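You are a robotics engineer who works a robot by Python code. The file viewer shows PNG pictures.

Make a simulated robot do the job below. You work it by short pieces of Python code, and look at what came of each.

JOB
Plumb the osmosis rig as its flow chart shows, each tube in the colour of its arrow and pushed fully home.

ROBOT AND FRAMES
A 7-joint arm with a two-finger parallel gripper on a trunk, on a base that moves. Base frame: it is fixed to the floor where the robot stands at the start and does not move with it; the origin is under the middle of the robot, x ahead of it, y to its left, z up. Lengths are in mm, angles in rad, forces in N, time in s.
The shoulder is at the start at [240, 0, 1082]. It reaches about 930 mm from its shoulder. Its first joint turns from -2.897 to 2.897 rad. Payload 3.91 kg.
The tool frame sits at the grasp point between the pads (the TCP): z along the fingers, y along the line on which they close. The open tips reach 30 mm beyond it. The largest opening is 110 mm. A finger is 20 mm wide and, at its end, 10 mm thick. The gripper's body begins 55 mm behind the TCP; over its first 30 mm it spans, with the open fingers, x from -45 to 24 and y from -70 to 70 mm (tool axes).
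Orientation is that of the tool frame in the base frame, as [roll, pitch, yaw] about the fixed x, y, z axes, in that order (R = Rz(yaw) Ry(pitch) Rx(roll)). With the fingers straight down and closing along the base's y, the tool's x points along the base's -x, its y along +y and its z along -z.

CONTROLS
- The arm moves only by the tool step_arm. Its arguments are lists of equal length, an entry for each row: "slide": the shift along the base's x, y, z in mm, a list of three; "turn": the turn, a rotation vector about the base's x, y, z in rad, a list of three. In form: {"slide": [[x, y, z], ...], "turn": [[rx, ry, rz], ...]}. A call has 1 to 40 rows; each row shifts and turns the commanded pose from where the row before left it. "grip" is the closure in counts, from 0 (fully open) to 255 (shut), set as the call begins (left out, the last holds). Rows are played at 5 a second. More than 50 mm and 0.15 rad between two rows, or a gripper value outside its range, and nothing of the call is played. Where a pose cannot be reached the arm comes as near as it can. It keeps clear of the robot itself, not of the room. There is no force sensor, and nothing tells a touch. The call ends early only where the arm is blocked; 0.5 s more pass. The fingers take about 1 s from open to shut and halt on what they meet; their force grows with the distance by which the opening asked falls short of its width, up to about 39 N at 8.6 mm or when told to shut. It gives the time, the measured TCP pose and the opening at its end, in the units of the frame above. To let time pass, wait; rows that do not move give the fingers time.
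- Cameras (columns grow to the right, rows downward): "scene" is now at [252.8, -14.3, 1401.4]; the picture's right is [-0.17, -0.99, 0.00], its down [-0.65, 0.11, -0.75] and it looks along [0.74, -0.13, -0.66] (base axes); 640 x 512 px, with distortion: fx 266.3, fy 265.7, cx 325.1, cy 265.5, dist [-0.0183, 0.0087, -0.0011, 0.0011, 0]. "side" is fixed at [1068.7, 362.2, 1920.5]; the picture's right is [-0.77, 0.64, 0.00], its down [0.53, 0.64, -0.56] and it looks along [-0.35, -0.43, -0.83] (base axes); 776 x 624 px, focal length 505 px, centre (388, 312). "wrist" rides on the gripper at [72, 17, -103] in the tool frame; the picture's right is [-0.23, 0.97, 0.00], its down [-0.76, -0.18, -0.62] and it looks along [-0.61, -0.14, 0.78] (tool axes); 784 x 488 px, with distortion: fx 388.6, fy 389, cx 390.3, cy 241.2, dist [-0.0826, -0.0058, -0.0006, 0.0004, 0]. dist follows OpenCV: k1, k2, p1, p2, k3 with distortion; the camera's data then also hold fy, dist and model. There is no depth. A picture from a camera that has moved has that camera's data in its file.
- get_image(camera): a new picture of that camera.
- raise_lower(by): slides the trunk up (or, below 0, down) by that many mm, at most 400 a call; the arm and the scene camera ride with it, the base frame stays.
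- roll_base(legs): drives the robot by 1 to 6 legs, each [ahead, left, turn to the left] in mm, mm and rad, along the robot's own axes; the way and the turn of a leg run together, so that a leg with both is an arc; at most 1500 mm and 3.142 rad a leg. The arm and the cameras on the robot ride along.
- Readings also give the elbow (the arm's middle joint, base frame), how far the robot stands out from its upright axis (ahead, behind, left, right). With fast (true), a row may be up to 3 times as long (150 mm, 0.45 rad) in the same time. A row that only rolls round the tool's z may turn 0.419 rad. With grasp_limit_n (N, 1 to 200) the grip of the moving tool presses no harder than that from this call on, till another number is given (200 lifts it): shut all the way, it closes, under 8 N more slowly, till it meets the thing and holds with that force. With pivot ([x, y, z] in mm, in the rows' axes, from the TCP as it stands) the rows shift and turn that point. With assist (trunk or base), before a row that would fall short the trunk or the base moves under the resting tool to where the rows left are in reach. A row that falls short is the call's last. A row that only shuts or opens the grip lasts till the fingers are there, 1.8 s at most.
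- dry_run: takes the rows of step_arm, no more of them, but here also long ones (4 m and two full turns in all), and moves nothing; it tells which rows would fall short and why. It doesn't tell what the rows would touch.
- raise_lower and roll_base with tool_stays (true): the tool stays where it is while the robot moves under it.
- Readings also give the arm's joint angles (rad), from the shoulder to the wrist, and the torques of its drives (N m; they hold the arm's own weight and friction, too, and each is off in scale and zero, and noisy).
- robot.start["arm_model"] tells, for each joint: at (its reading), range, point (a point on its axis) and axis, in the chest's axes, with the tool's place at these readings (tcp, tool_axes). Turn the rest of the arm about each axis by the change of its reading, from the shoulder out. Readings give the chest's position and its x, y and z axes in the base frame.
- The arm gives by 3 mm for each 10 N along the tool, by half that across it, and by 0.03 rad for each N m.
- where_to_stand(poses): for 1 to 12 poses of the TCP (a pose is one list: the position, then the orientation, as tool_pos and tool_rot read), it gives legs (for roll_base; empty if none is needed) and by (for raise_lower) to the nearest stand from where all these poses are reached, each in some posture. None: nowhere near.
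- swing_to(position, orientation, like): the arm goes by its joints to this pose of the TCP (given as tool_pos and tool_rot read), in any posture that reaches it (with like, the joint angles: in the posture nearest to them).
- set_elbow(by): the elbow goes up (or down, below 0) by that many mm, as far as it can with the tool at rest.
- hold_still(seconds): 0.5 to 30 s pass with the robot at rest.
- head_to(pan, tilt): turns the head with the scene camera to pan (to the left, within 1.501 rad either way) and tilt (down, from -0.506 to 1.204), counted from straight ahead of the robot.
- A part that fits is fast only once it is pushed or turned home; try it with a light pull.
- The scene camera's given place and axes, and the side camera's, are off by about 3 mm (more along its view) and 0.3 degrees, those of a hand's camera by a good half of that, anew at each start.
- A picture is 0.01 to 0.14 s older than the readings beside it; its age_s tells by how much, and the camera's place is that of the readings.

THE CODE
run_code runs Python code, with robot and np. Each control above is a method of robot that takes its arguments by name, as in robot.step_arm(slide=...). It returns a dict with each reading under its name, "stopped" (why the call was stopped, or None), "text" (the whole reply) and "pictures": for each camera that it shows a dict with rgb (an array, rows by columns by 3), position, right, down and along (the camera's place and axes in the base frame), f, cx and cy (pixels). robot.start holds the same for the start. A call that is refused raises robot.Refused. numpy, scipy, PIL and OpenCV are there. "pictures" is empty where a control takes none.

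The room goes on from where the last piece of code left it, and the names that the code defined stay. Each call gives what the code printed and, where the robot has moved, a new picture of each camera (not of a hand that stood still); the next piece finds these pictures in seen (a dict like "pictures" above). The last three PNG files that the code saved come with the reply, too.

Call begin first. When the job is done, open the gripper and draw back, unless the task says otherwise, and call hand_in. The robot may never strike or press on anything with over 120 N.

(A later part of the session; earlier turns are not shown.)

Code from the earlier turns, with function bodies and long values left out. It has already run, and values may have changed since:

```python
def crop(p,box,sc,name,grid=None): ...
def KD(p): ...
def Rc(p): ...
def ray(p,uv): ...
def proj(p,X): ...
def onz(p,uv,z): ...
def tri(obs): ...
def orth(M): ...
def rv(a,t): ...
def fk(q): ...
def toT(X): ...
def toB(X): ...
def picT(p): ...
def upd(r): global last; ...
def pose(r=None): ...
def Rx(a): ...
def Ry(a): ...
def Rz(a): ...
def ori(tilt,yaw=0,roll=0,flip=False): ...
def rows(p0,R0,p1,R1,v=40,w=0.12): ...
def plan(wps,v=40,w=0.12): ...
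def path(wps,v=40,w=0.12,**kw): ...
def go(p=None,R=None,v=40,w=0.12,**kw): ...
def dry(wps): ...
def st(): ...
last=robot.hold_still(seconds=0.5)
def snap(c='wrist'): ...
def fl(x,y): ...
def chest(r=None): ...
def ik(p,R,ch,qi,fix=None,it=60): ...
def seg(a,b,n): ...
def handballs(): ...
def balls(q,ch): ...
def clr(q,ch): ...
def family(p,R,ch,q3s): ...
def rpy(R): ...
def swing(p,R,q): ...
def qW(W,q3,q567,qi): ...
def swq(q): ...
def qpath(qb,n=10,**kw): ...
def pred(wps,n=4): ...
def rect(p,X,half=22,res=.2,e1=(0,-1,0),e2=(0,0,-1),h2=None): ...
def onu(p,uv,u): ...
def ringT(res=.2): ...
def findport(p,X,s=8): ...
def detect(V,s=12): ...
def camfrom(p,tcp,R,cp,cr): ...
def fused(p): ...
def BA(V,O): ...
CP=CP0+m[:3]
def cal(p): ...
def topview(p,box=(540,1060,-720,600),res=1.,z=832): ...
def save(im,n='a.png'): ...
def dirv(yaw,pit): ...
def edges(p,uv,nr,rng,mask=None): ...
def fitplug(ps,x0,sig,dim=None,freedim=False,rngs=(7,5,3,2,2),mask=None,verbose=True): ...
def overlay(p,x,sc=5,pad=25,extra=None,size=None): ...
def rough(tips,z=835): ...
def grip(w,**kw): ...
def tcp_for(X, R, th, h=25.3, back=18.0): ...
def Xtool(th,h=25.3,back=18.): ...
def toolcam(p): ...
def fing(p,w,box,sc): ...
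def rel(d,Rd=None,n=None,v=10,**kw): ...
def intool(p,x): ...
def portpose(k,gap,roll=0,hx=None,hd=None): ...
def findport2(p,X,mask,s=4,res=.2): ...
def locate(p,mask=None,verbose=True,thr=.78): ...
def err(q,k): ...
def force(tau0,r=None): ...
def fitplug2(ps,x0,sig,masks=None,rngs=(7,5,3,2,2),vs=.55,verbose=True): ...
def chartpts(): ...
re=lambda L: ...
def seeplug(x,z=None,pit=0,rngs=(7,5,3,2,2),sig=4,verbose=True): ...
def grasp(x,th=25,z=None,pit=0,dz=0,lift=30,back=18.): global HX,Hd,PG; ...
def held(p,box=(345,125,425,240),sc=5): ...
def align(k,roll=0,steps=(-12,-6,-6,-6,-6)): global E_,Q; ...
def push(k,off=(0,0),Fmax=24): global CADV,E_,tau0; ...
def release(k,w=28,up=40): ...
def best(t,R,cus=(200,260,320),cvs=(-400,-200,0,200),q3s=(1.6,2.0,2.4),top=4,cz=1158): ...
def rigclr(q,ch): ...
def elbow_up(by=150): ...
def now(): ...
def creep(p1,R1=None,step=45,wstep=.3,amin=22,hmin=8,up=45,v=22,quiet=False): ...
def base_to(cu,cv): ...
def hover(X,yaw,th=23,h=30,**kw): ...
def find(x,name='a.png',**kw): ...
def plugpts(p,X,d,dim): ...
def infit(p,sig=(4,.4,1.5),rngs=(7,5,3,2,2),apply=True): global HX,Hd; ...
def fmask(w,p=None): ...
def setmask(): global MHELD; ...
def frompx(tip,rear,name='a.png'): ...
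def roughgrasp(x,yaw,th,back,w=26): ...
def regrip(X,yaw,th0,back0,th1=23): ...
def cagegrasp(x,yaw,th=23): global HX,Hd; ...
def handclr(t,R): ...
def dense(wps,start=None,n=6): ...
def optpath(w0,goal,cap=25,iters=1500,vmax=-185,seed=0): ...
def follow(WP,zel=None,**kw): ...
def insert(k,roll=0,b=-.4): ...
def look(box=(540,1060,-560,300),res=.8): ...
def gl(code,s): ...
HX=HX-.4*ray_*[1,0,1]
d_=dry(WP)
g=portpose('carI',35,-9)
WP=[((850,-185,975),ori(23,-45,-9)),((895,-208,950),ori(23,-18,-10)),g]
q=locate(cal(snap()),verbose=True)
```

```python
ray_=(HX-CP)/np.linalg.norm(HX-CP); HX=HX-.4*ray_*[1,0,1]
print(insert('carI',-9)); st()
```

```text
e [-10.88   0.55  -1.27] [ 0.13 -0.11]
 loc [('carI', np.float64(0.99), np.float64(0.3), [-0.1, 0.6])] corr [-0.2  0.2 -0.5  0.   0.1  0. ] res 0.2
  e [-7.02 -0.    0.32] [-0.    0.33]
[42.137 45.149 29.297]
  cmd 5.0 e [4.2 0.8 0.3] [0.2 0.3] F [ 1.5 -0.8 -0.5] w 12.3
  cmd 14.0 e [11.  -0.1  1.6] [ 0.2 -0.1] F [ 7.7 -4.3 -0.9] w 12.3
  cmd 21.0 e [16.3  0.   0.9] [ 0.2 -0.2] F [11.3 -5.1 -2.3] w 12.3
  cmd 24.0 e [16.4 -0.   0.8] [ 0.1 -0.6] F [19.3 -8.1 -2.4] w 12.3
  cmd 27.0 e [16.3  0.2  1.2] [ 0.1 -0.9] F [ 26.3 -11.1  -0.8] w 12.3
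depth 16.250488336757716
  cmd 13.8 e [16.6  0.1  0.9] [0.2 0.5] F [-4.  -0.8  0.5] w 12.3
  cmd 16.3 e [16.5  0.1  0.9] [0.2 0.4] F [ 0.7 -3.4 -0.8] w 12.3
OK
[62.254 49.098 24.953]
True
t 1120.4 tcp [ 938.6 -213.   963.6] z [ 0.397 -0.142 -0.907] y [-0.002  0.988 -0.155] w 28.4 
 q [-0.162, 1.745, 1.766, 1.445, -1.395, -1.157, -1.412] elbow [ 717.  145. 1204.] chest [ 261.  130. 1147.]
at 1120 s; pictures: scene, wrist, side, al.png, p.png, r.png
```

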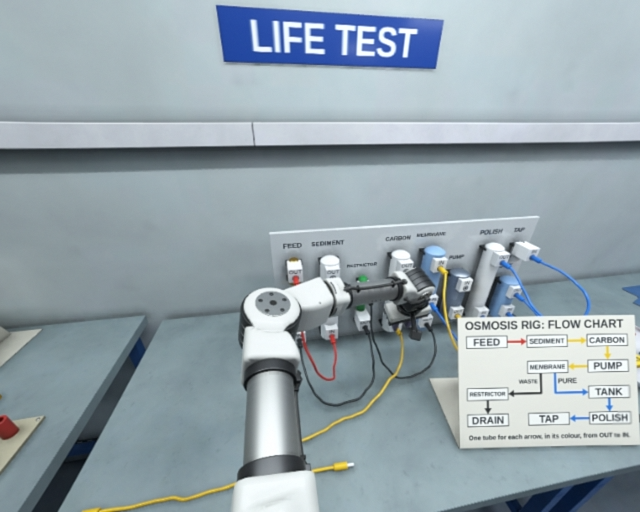

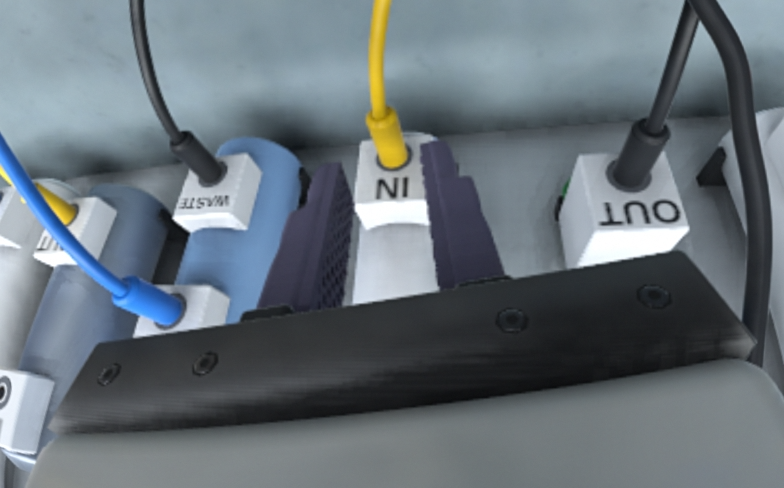

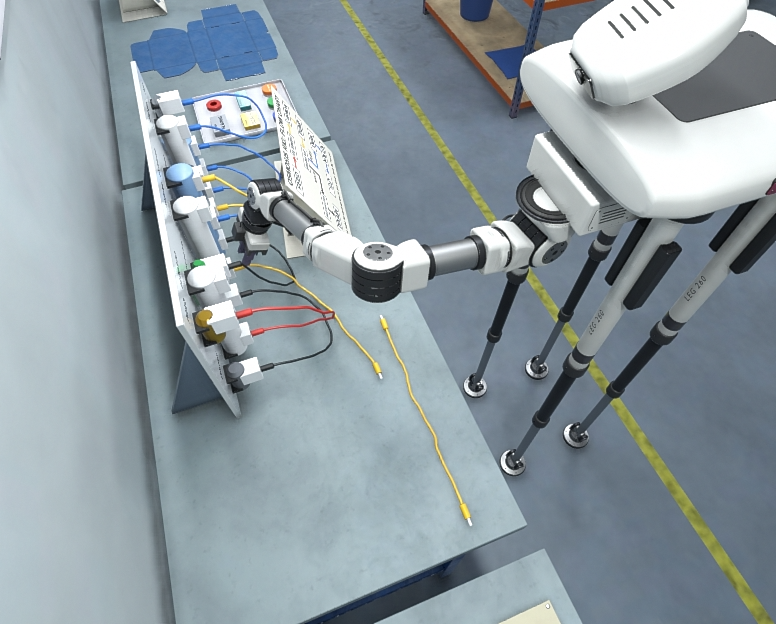

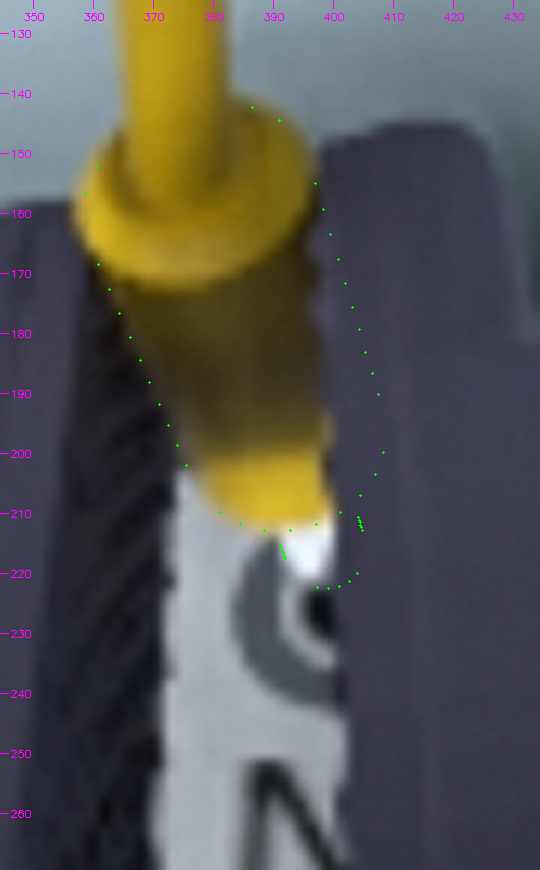

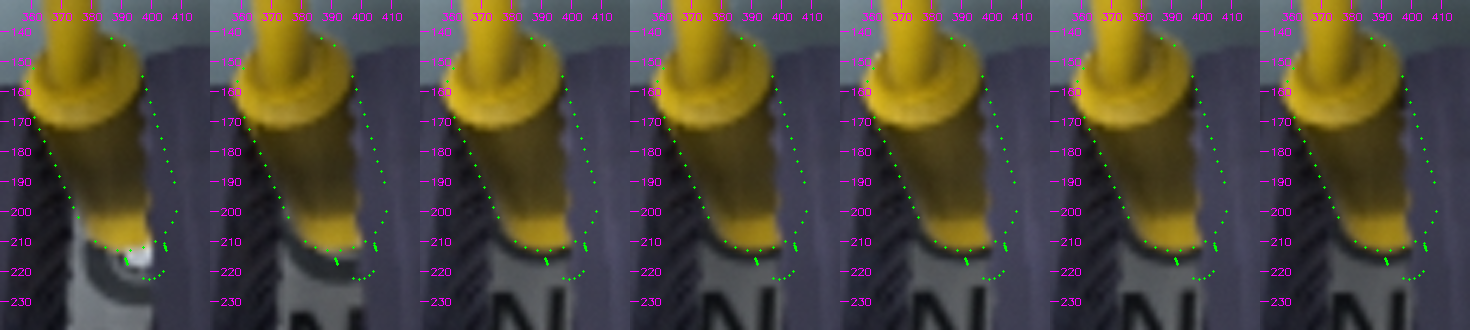

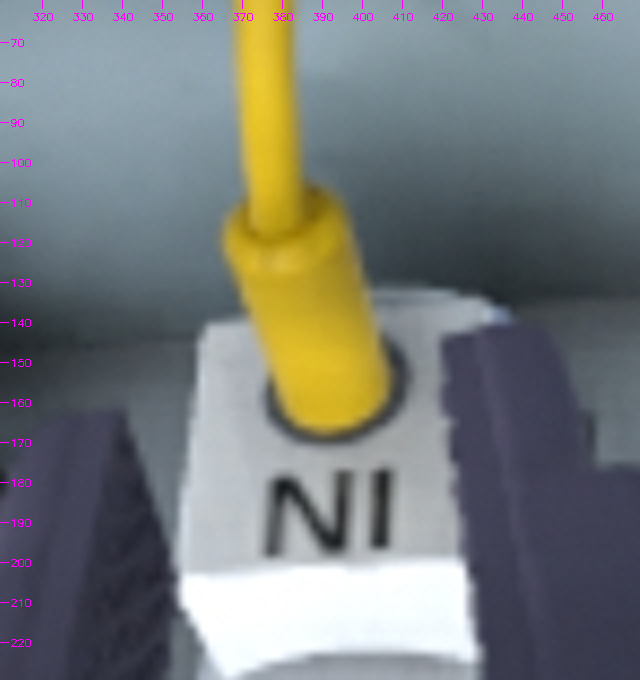

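```python
ok=follow([((910,-208,1020),ori(23,0,-8)),((860,-160,1130),ori(22,10,0))],quiet=True)
go((800,0,1180),ori(22,30,0),v=25)
base_to(200,30)
a,sd=look((600,850,0,300),.3); st()
```

```text
t 1129.6 tcp [ 736.7 -100.9 1177.9] z [ 0.322  0.189 -0.928] y [-0.502  0.865  0.001] w 28.4 
 q [-0.71, 2.035, 1.269, 1.957, -1.744, -1.759, -1.836] elbow [ 566.  206. 1321.] chest [ 199.   30. 1152.]
t 1129.6 tcp [ 736.7 -100.9 1177.9] z [ 0.322  0.189 -0.928] y [-0.502  0.865  0.001] w 28.4 
 q [-0.71, 2.035, 1.269, 1.957, -1.744, -1.759, -1.836] elbow [ 566.  206. 1321.] chest [ 199.   30. 1152.]
at 1130 s; pictures: scene, wrist, side, a.png
```

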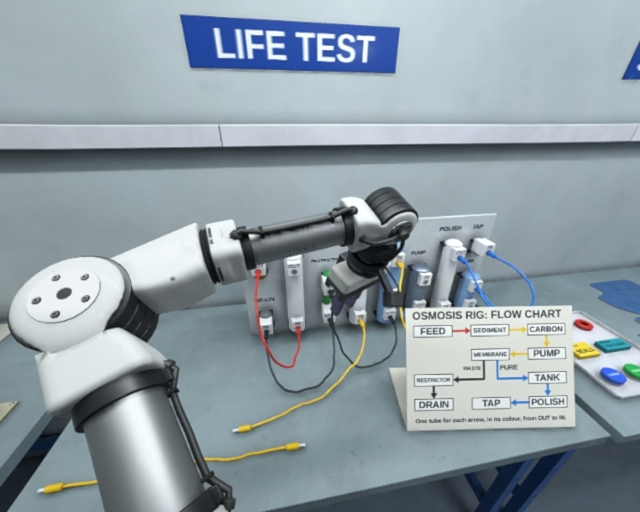

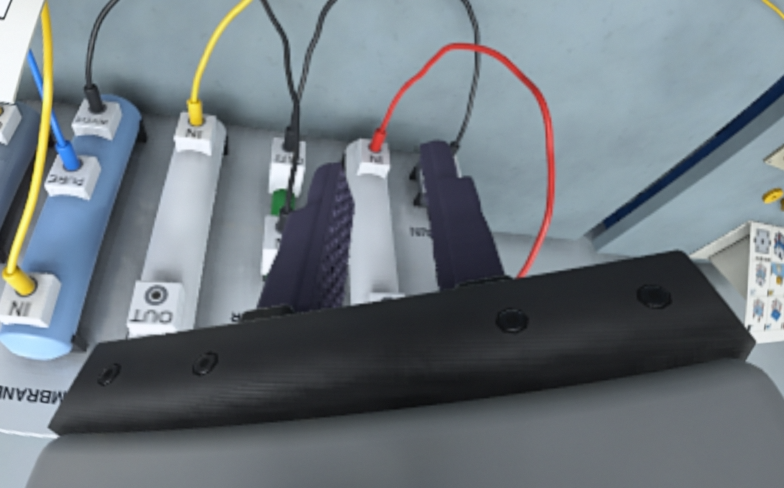

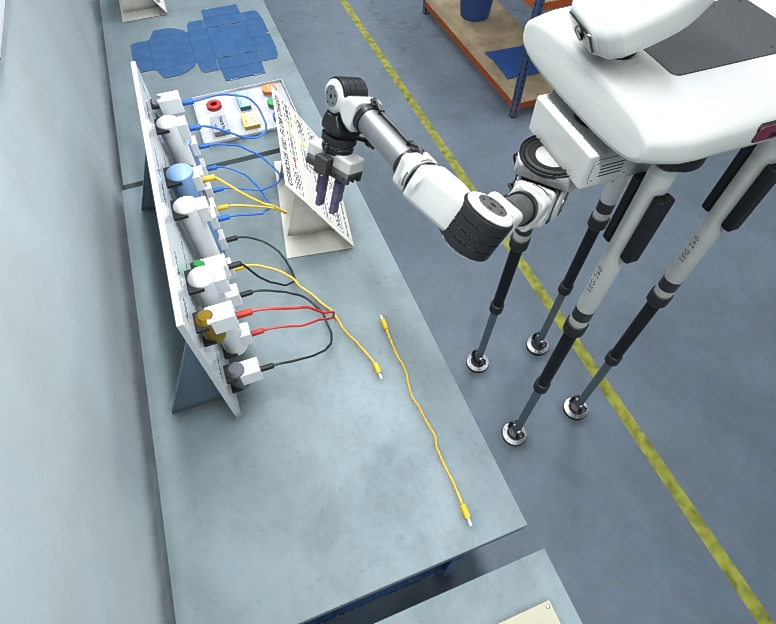

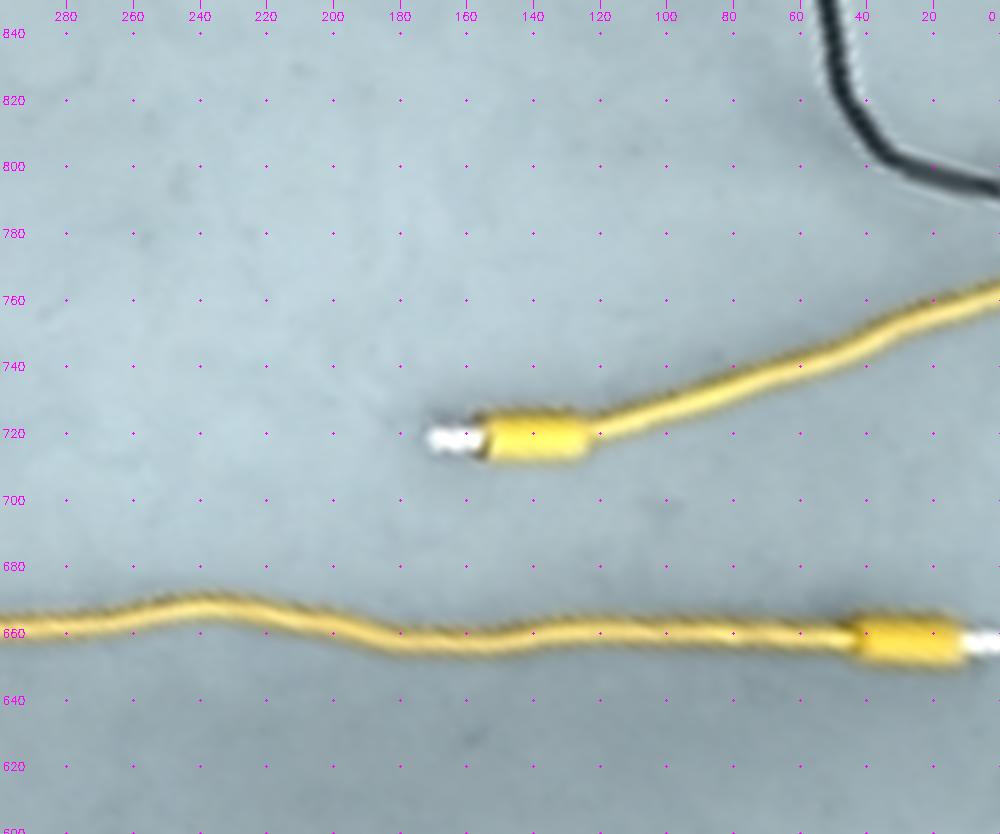

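```python
print(tri([(a,(281,366)),(sd,(333,316))]),tri([(a,(268,350)),(sd,(320,312))]))
tH,RH=hover((719,155),91,th=23,h=30)
WP=[((700,110,1080),ori(22,70)),((700,130,980),RH),(tH+[-6,0,25],RH),(tH,RH)]
c=pred(WP); d_=dry(WP); print(d_)
if c is not None and c.min()>35 and 'every row' in d_:
    grip(24); path(WP[:3],v=25); print(now()); creep(tH,RH,up=0,v=12)
    x=find((719,155,91)); print(x); st()
```

```text
(array([788.222,  46.043, 958.38 ]), [array([-0.2,  0.2]), array([-0.2, -0.2])]) (array([ 811.76 ,   66.49 , 1003.873]), [array([ 2.7, -3.2]), array([3.4, 2.9])])
pred [ 700.  110. 1080.] [-1.17  1.74  1.32  2.19 -1.56 -1.92 -2.23] [278. 189.]
pred [700. 130. 980.] [-1.15  1.53  1.5   2.15 -1.36 -1.99 -2.56] [287. 262.]
pred [713. 129. 908.] [-1.13  1.39  1.62  2.1  -1.16 -1.96 -2.52] [269. 246.]
pred [719. 129. 882.] [-1.13  1.28  1.62  2.06 -1.04 -1.99 -2.47] [264. 242.]
every row is in reach
[268.926 246.055 192.236]
   [720. 130. 882.] [266. 244. 188.] [-1.068, 1.689, 1.854, 2.07, -1.337, -1.611, -2.618]
fit [725.16 158.37 827.2   91.35  -0.  ] +- [0.1 0.2 0.  0.3 0. ] med px 0.27
[725.163 158.369 827.2    91.354  -0.   ]
t 1136.0 tcp [719.7 130.6 882.7] z [-0.004  0.388 -0.921] y [-1.    -0.012 -0.001] w 24.3 
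 q [-1.068, 1.689, 1.852, 2.07, -1.337, -1.611, -2.618] elbow [ 510.  323. 1178.] chest [ 200.   31. 1146.]
at 1136 s; pictures: scene, wrist, side, a.png
```

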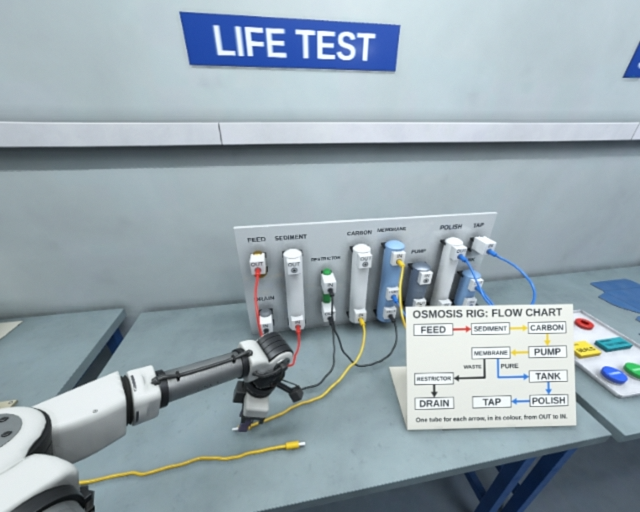

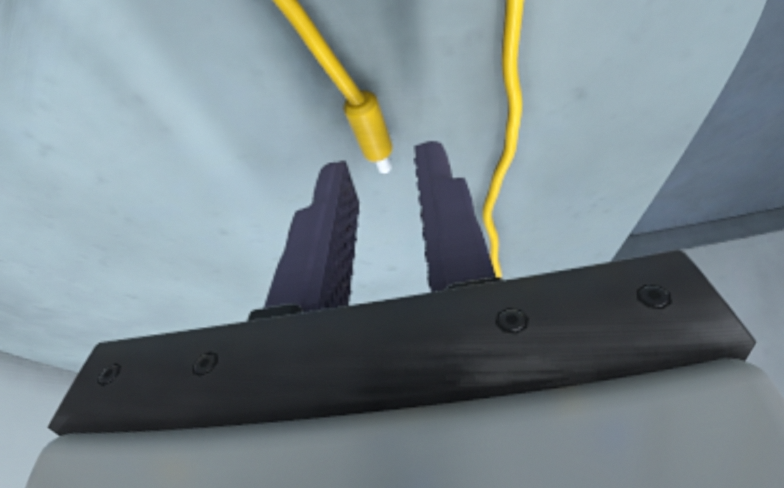

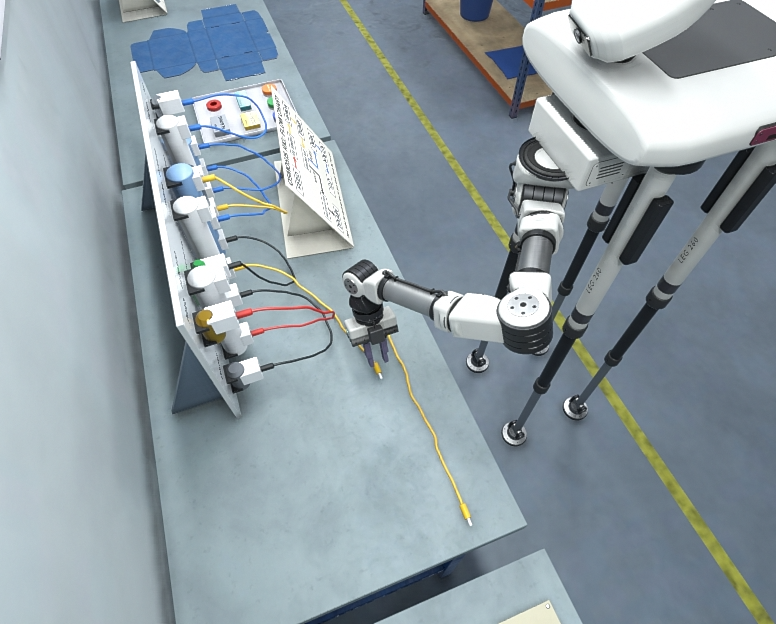

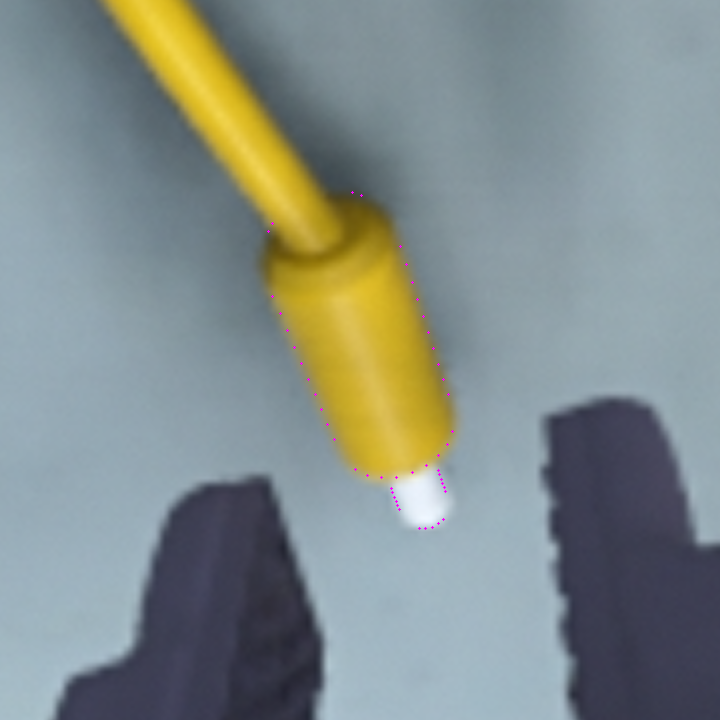

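```python
grasp(x,th=23,dz=-.3,lift=20,back=18); setmask(); print(HX)
ok=last['gripper_width']>11 and follow([((695,85,905),ori(22,90,0)),((690,-5,970),ori(22,75,0)),((725,-55,1070),ori(22,50,0)),((790,-50,1135),ori(22,25,0))],quiet=True)
if ok:
    base_to(275,50)
    ok=follow([portpose('sedO',35,0)],quiet=True)
    st(); q=locate(cal(snap()),verbose=True); print(err(q,'sedO')); infit(q,apply=False); save(held(q),'h.png')
```

```text
fit [725.17 158.34 827.2   91.33  -0.  ] +- [0.1 0.2 0.  0.3 0. ] med px 0.28
fit [724.33 159.5  827.2   91.7    0.  ] +- [0.1 0.2 0.  0.3 0. ] med px 0.22
fit [723.9  158.14 827.2   91.77   0.  ] +- [0.1 0.2 0.  0.3 0. ] med px 0.24
in tool [-13.8    -0.535  33.286] [-0.919  0.002  0.395] tcp [724.109 132.293 852.316]
width 12.1
[-13.8     0.     33.286]
t 1152.5 tcp [ 865.8  -32.1 1134.7] z [ 0.34   0.156 -0.928] y [-0.419  0.908 -0.001] w 12.2 
 q [-0.787, 1.881, 1.312, 1.929, -1.569, -1.714, -1.607] elbow [ 646.  257. 1268.] chest [ 277.   50. 1151.]
t 1154.9 tcp [ 918.5  -12.3 1135.6] z [ 0.404 -0.002 -0.915] y [-0.001  1.    -0.002] w 12.2 
 q [-0.838, 1.796, 1.288, 1.831, -1.504, -1.569, -1.038] elbow [ 640.  281. 1238.] chest [ 277.   49. 1149.]
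 loc [('carO', np.float64(0.95), np.float64(1.0), [-0.4, -0.6]), ('sedO', np.float64(0.99), np.float64(0.3), [0.1, -0.5])] corr [ 0.3 -0.1  0.3 -0.2 -0.1  0.2] res 0.1
(array([-21.407,   0.567,   0.88 ]), array([0.109, 0.559]))
infit slide,lift,pitch,y [-0.69 -0.08 -1.96 -0.09] n [10, 6, 5, 2, 4] med 0.43
at 1155 s; pictures: scene, wrist, side, g.png, h.png
```

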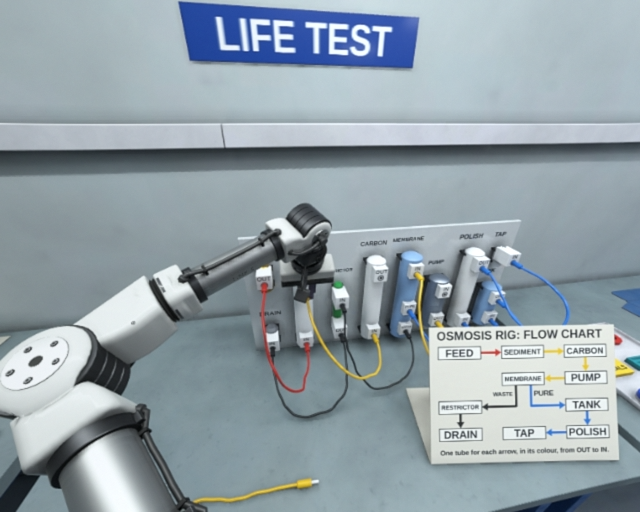

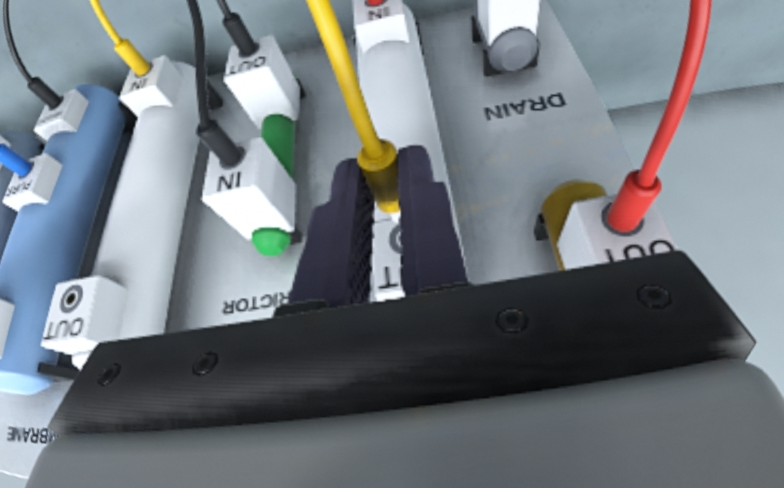

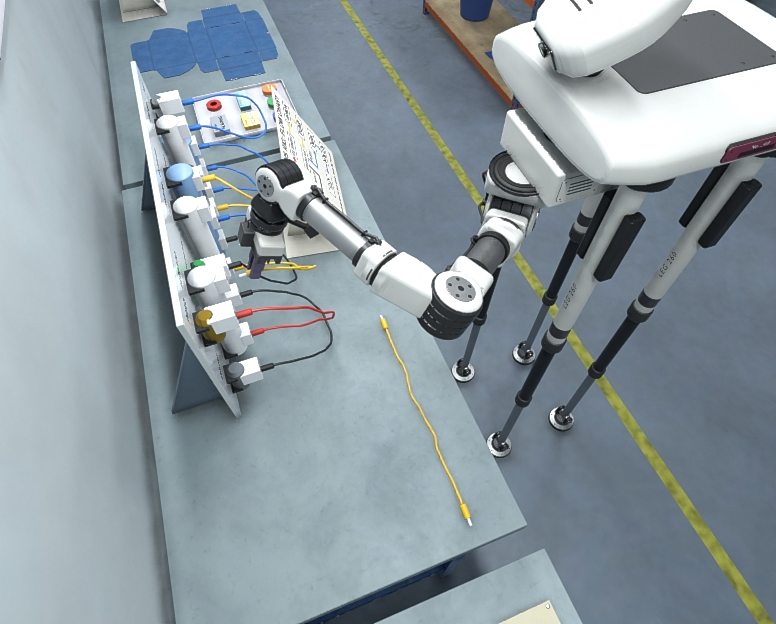

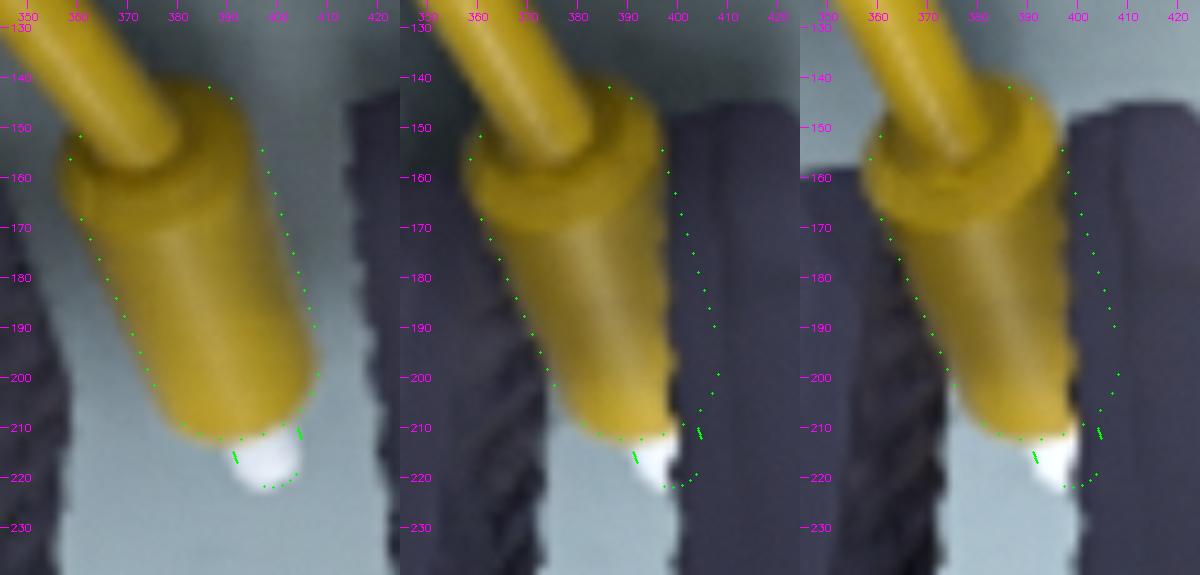

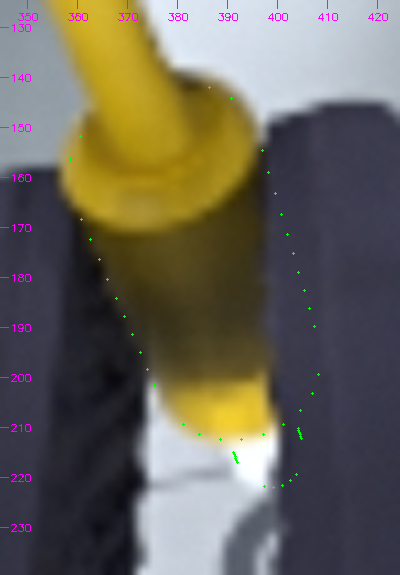

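```python
ray_=(HX-CP)/np.linalg.norm(HX-CP); HX=HX-.4*ray_*[1,0,1]
print(insert('sedO',0)); st()
```

```text
e [-11.28  -1.51  -0.2 ] [ 0.15 -0.41]
 loc [('carO', np.float64(0.95), np.float64(1.0), [1.3, 0.9]), ('sedO', np.float64(0.99), np.float64(0.3), [0.4, 1.2])] corr [-0.7 -0.3 -0.6 -0.6  0.1  0.1] res 0.5
  e [-5.73  0.42  0.12] [0.11 0.21]
[295.805 228.066 102.361]
  cmd 5.0 e [ 4.1  0.3 -0.9] [0.1 0.2] F [ 1.6 -0.5 -0.4] w 12.2
  cmd 14.0 e [11.4 -0.2 -0.9] [ 0.2 -0.1] F [ 7.7 -3.6 -1.7] w 12.2
  cmd 21.0 e [16.  -0.1 -0.9] [ 0.2 -0.4] F [11.3 -3.6 -1.2] w 12.2
  cmd 24.0 e [16.6  0.7 -0.5] [ 0.2 -0.6] F [16.5 -3.6 -0.4] w 12.2
  cmd 27.0 e [16.4  0.6 -0.5] [ 0.2 -1. ] F [25.8 -6.6 -0.4] w 12.2
depth 16.410622586749685
  cmd 13.9 e [16.4  0.2 -0.6] [0.3 0.8] F [-8.9  0.2 -1.9] w 12.2
  cmd 16.4 e [16.3  0.4 -0.5] [0.3 0.5] F [-0.7 -1.9 -2.5] w 12.2
OK
[319.231 244.831 101.279]
True
t 1166.0 tcp [ 938.6  -12.9 1169.5] z [ 0.395 -0.002 -0.919] y [-0.004  1.    -0.004] w 28.0 
 q [-0.787, 1.838, 1.26, 1.705, -1.545, -1.606, -0.974] elbow [ 650.  263. 1257.] chest [ 277.   50. 1150.]
at 1166 s; pictures: scene, wrist, side, al.png, p.png, r.png
```

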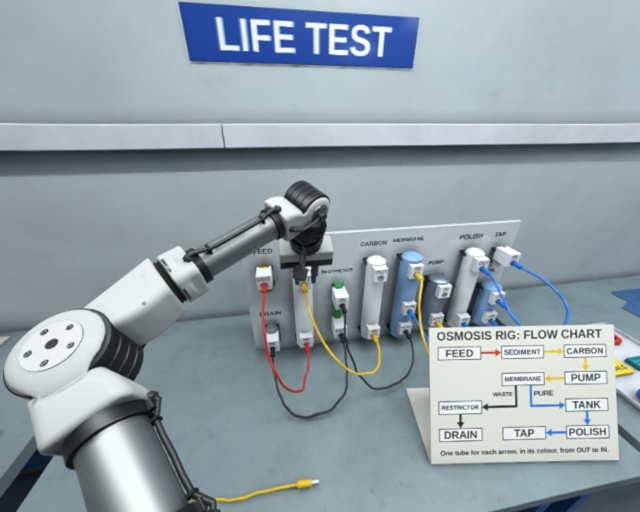

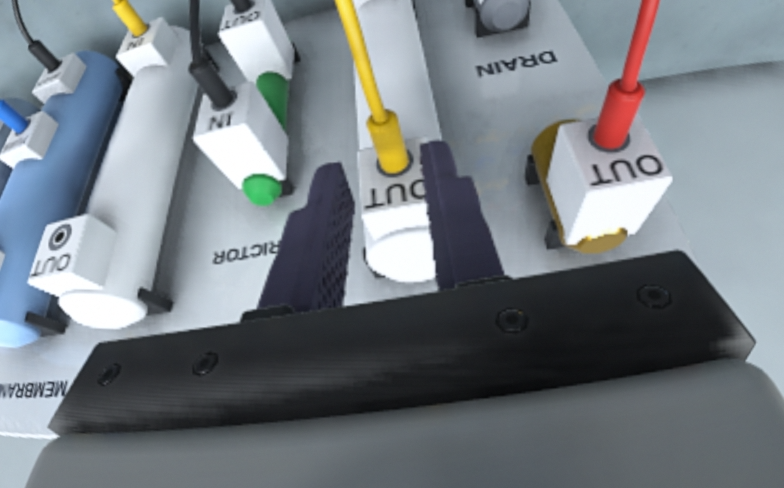

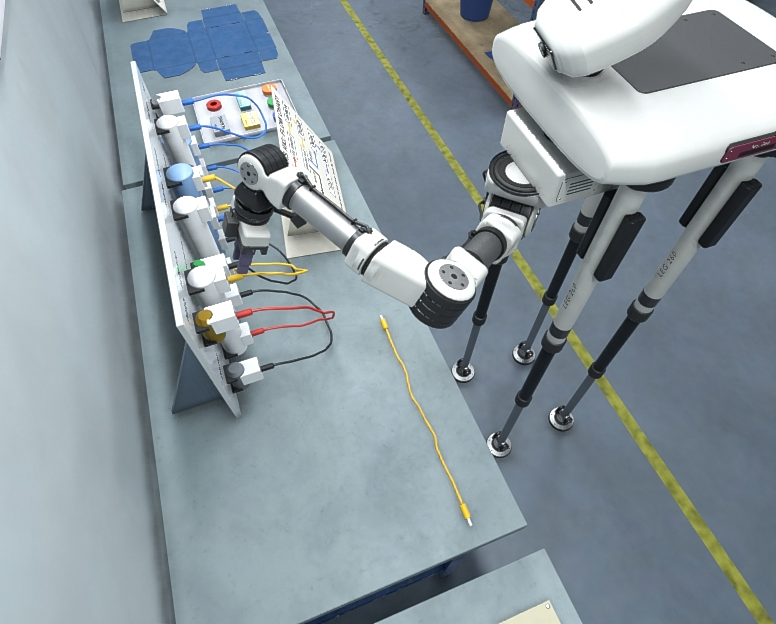

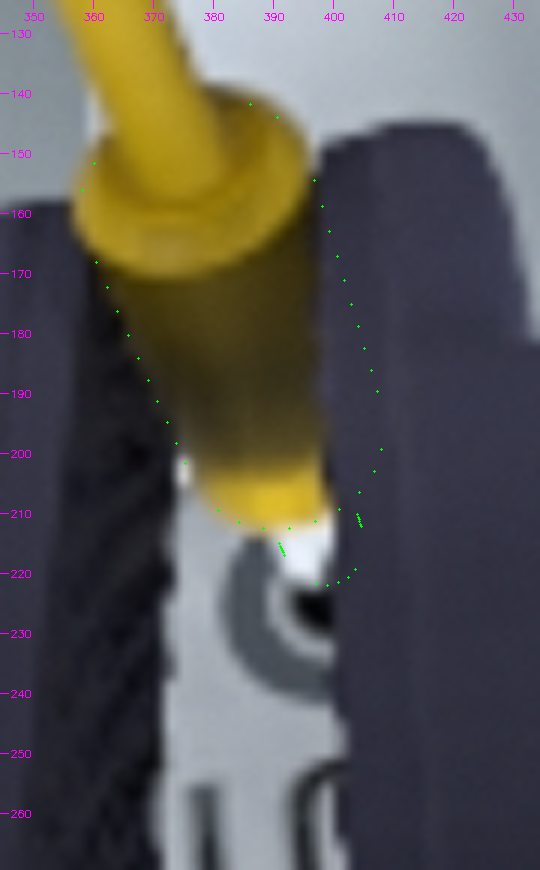

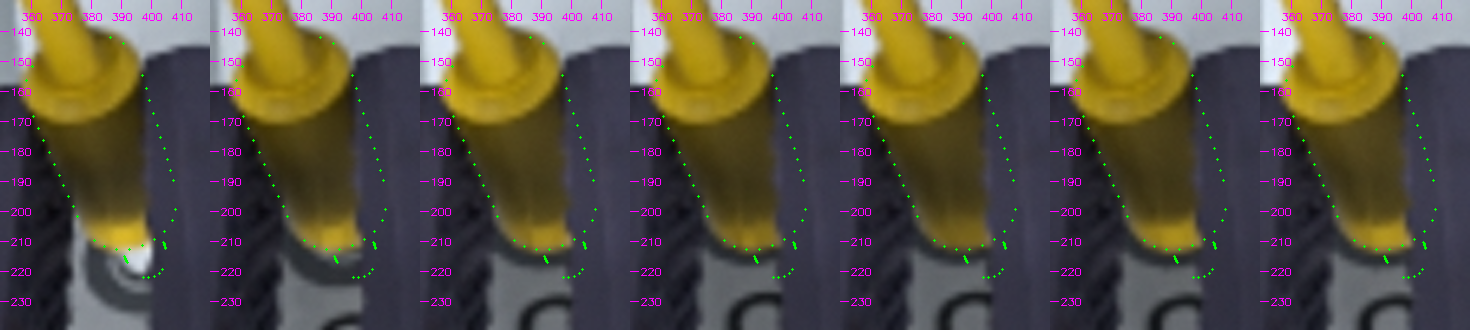

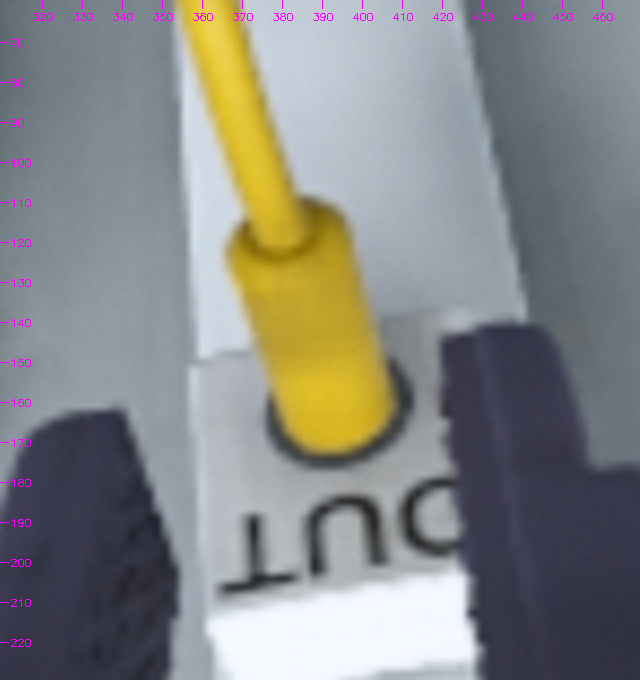

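```python
path([((880,-10,1220),ori(22,-10,0)),((750,120,1200),ori(22,-60,0))],v=25)
base_to(205,-60)
tH,RH=hover((660,14),-90,th=23,h=30)
WP=[((660,35,1080),ori(22,-85)),(tH+[0,0,50],RH),(tH,RH)]
c=pred(WP); d_=dry(WP); print(d_)
if c is not None and c.min()>35 and 'every row' in d_:
    grip(24); path(WP[:2],v=25); print(now()); creep(tH,RH,up=0,v=12)
    x=find((660,14,-90)); print(x); st()
```

```text
t 1170.7 tcp [ 677.    13.1 1200.9] z [ 0.192 -0.327 -0.925] y [0.863 0.505 0.   ] w 28.0 
 q [-1.36, 1.632, 0.909, 2.053, -2.051, -1.731, 0.171] elbow [ 414.  281. 1192.] chest [ 205.  -58. 1149.]
pred [ 660.   35. 1080.] [-1.32  1.2   0.96  2.14 -1.84 -1.98  0.62] [390. 303.]
pred [660.  40. 932.] [-1.49  0.91  1.26  2.17 -1.5  -1.94  0.94] [354. 281.]
pred [660.  40. 882.] [-1.53  0.76  1.32  2.15 -1.33 -1.98  1.05] [344. 277.]
every row is in reach
[353.508 281.805 247.41 ]
   [657.  42. 885.] [346. 278. 250.] [-1.599, 1.117, 1.55, 2.152, -1.541, -1.623, 1.005]
fit [661.51  15.59 827.2  -92.32  -0.  ] +- [0.1 0.2 0.  0.3 0. ] med px 0.2
[661.514  15.59  827.2   -92.316  -0.   ]
t 1175.9 tcp [657.3  41.8 885.2] z [ 0.    -0.391 -0.92 ] y [ 1.    -0.002  0.001] w 24.2 
 q [-1.599, 1.117, 1.55, 2.152, -1.541, -1.623, 1.005] elbow [335. 265. 994.] chest [ 205.  -58. 1151.]
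at 1176 s; pictures: scene, wrist, side, a.png
```

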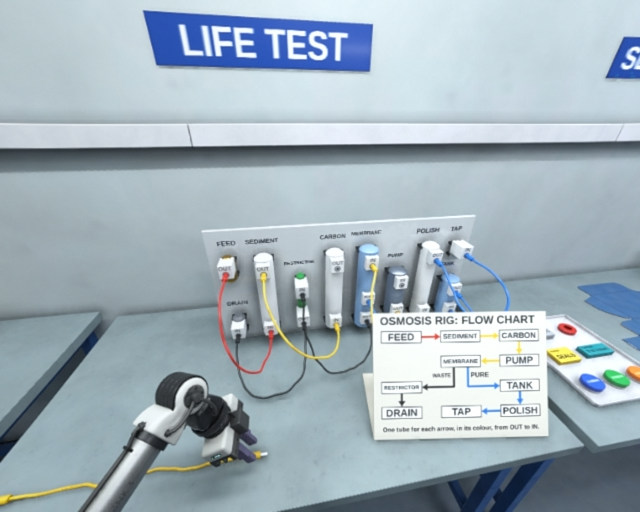

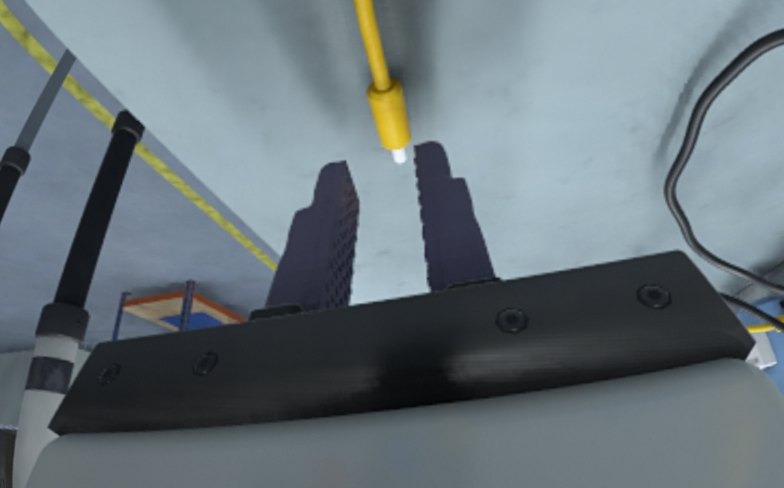

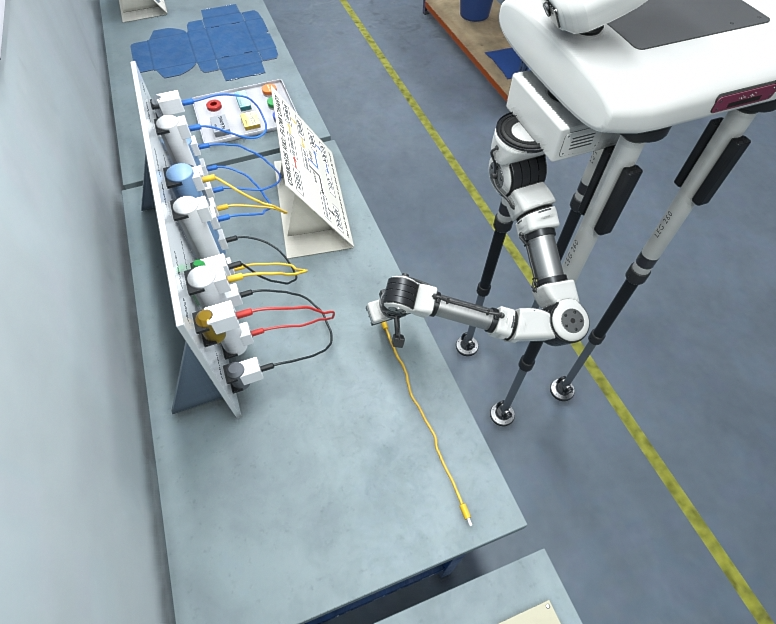

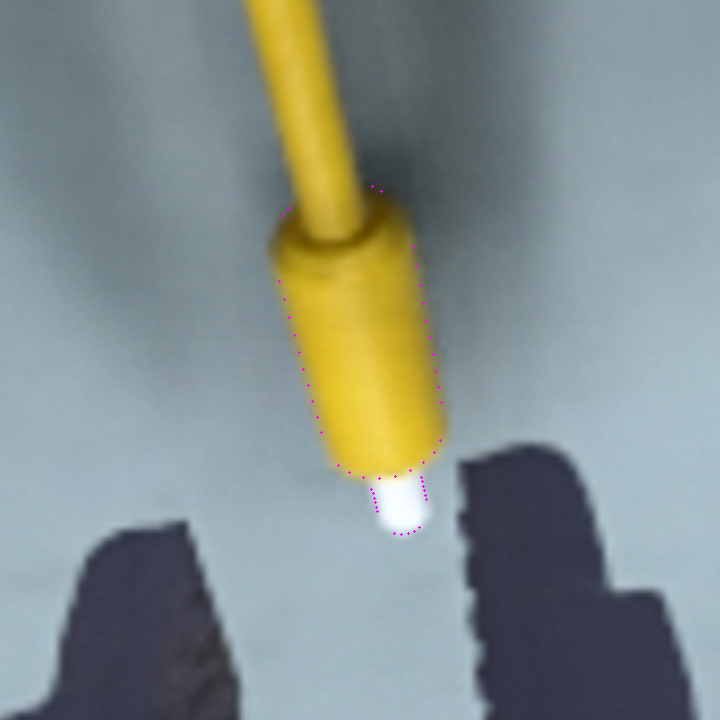

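```python
grasp(x,th=23,dz=-.3,lift=25,back=18); setmask(); st()
WP=[((665,0,1000),ori(22,-90,0)),((672,-120,1170),ori(20,-88,12)),((680,-285,1250),ori(20,-88,22))]
d_=dry(WP); print(pred(WP),d_,[np.round(handclr(*d)) for d in dense(WP,n=2)])
if last['gripper_width']>11 and 'every row' in d_:
    path(WP,v=14,w=.08); upd(robot.hold_still(seconds=1)); a,sd=look((540,1000,-400,200),.6); st()
```

```text
fit [661.52  15.58 827.2  -92.34  -0.  ] +- [0.1 0.2 0.  0.3 0. ] med px 0.21
fit [662.2   16.08 827.2  -92.09  -0.  ] +- [0.1 0.2 0.  0.3 0. ] med px 0.29
fit [663.03  15.11 827.2  -92.23   0.  ] +- [0.1 0.2 0.  0.3 0. ] med px 0.28
in tool [-14.113  -0.068  32.908] [-0.92  -0.003  0.391] tcp [663.851  40.96  851.958]
width 12.1
t 1179.5 tcp [662.9  41.6 877.1] z [-0.008 -0.39  -0.921] y [ 0.999 -0.037  0.007] w 12.1 
 q [-1.585, 1.121, 1.559, 2.129, -1.541, -1.613, 1.049] elbow [342. 263. 992.] chest [ 205.  -58. 1147.]
pred [ 665.    0. 1000.] [-1.49  1.8   1.56  2.21 -2.07 -1.2   0.93] [328. 250.]
pred [ 672. -120. 1170.] [-1.4   2.16  1.16  2.21 -2.32 -1.1   0.66] [315. 209.]
pred [ 680. -285. 1250.] [-0.83  2.16  1.06  2.03 -2.   -1.29  0.16] [325. 210.]
[314.582 208.963] every row is in reach [array([261., 249., 159.]), array([250., 248., 221.]), array([214., 252., 301.]), array([216., 311., 380.]), array([213., 305., 415.]), array([235., 299., 449.])]
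t 1188.6 tcp [ 681.4 -283.9 1248.7] z [ 0.361 -0.331 -0.872] y [0.928 0.038 0.37 ] w 12.1 
 q [-0.653, 1.899, 0.962, 2.033, -1.789, -1.569, 0.061] elbow [ 589.  117. 1288.] chest [ 206.  -58. 1149.]
at 1189 s; pictures: scene, wrist, side, g.png, a.png
```

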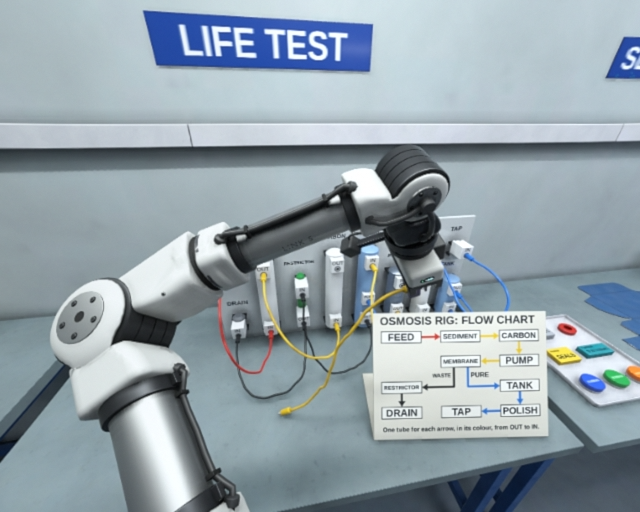

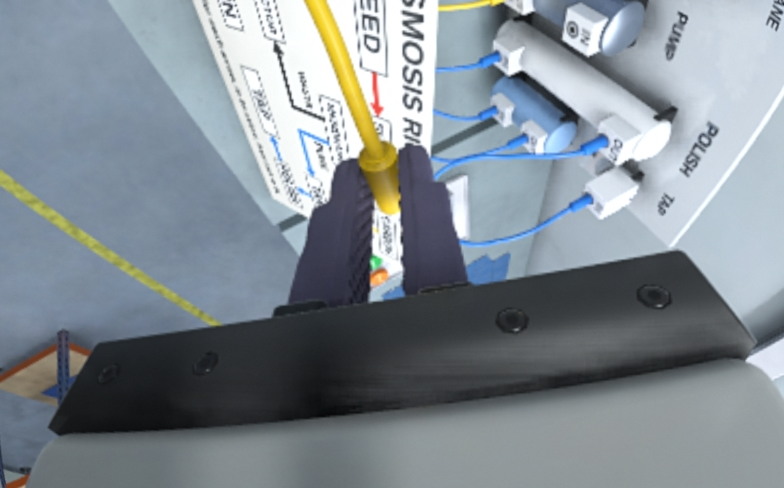

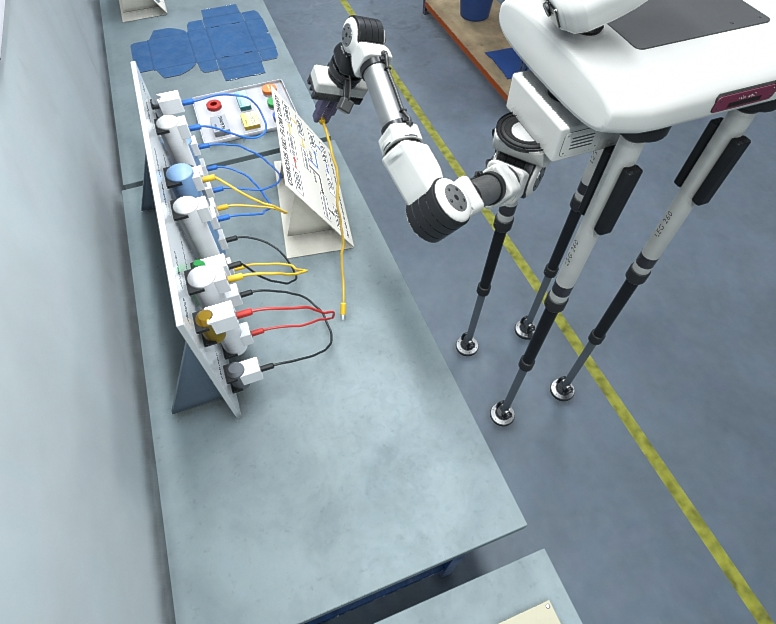

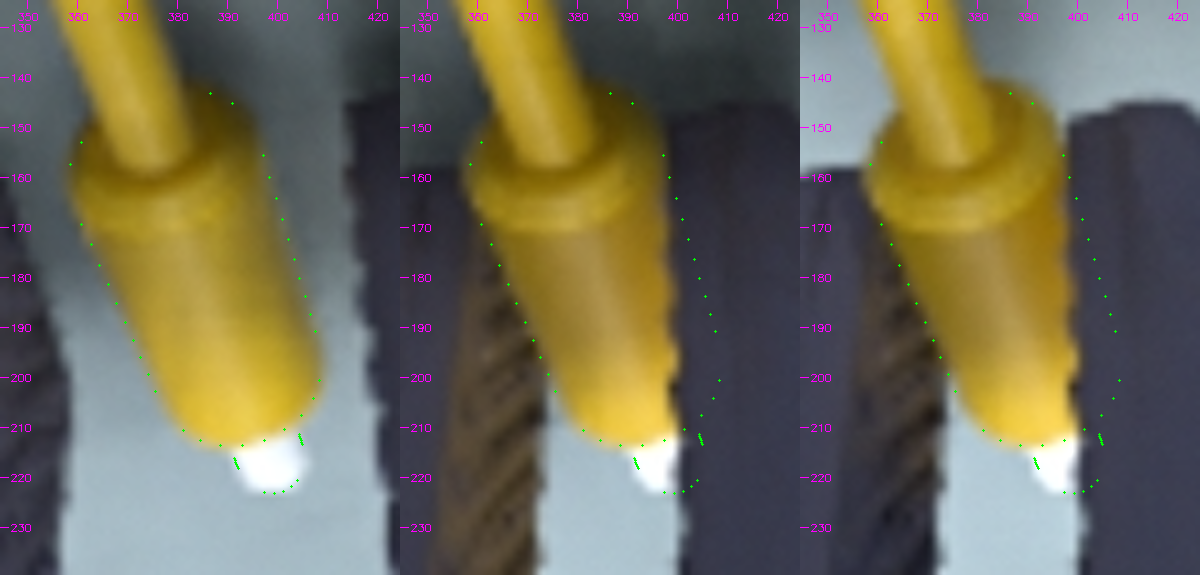

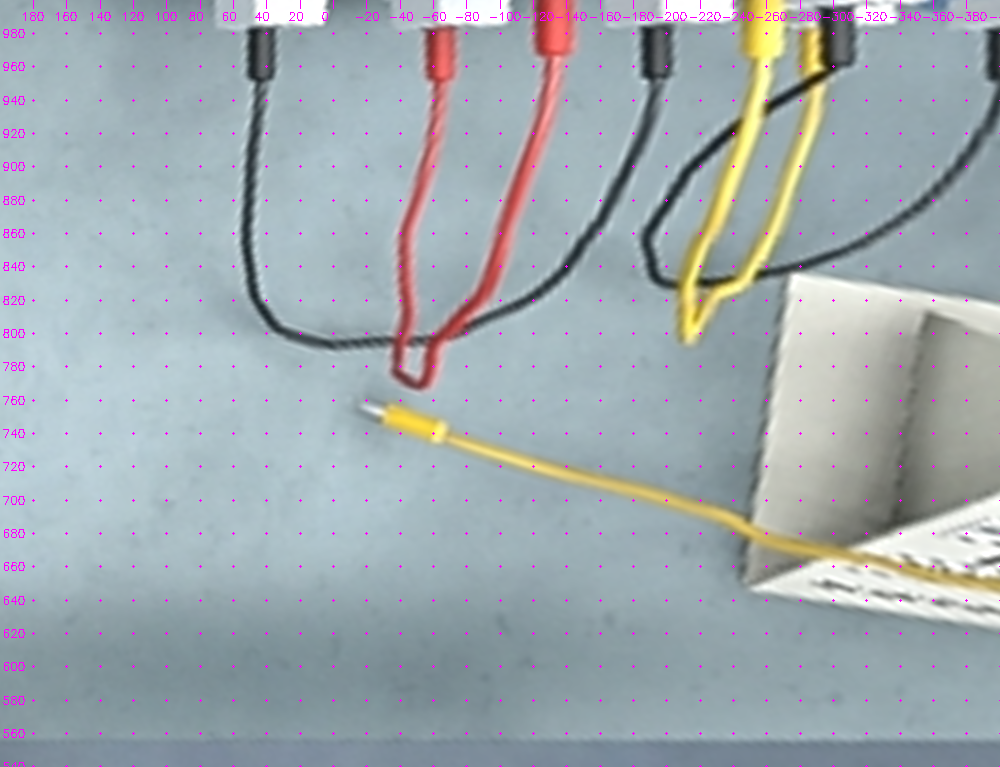

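```python
WP=[((790,-285,1245),ori(20,-70,15)),((885,-262,1210),ori(22,-35,5)),((912,-232,1160),ori(23,-8,0)),portpose('carO',35,0)]
d_=dry(WP); print(pred(WP),d_,[np.round(handclr(*d)) for d in dense(WP,n=2)])
if 'every row' in d_: path(WP[:2],v=10,w=.07)
a,sd=look((540,1000,-400,200),.6); st()
```

```text
pred [ 790. -285. 1245.] [-0.42  1.74  0.96  1.69 -1.53 -1.82 -0.02] [277. 195.]
pred [ 885. -262. 1210.] [-0.32  1.64  0.96  1.42 -1.28 -1.87 -0.38] [227. 158.]
pred [ 912. -232. 1160.] [-0.33  1.52  0.96  1.45 -1.09 -1.9  -0.78] [191. 128.]
pred [ 921. -223. 1135.] [-0.32  1.47  0.96  1.44 -0.99 -1.92 -0.88] [170. 103.]
[170.033 103.231] every row is in reach [array([212., 238., 450.]), array([195., 180., 452.]), array([169., 124., 439.]), array([158.,  71., 427.]), array([141.,  53., 404.]), array([128.,  38., 381.]), array([116.,  32., 368.]), array([103.,  28., 356.])]
t 1194.4 tcp [ 885.7 -262.4 1209.4] z [ 0.349 -0.147 -0.926] y [0.576 0.813 0.088] w 12.1 
 q [-0.45, 1.925, 1.304, 1.414, -1.656, -1.566, -0.405] elbow [ 623.   50. 1280.] chest [ 205.  -59. 1148.]
at 1195 s; pictures: scene, wrist, side, a.png
```

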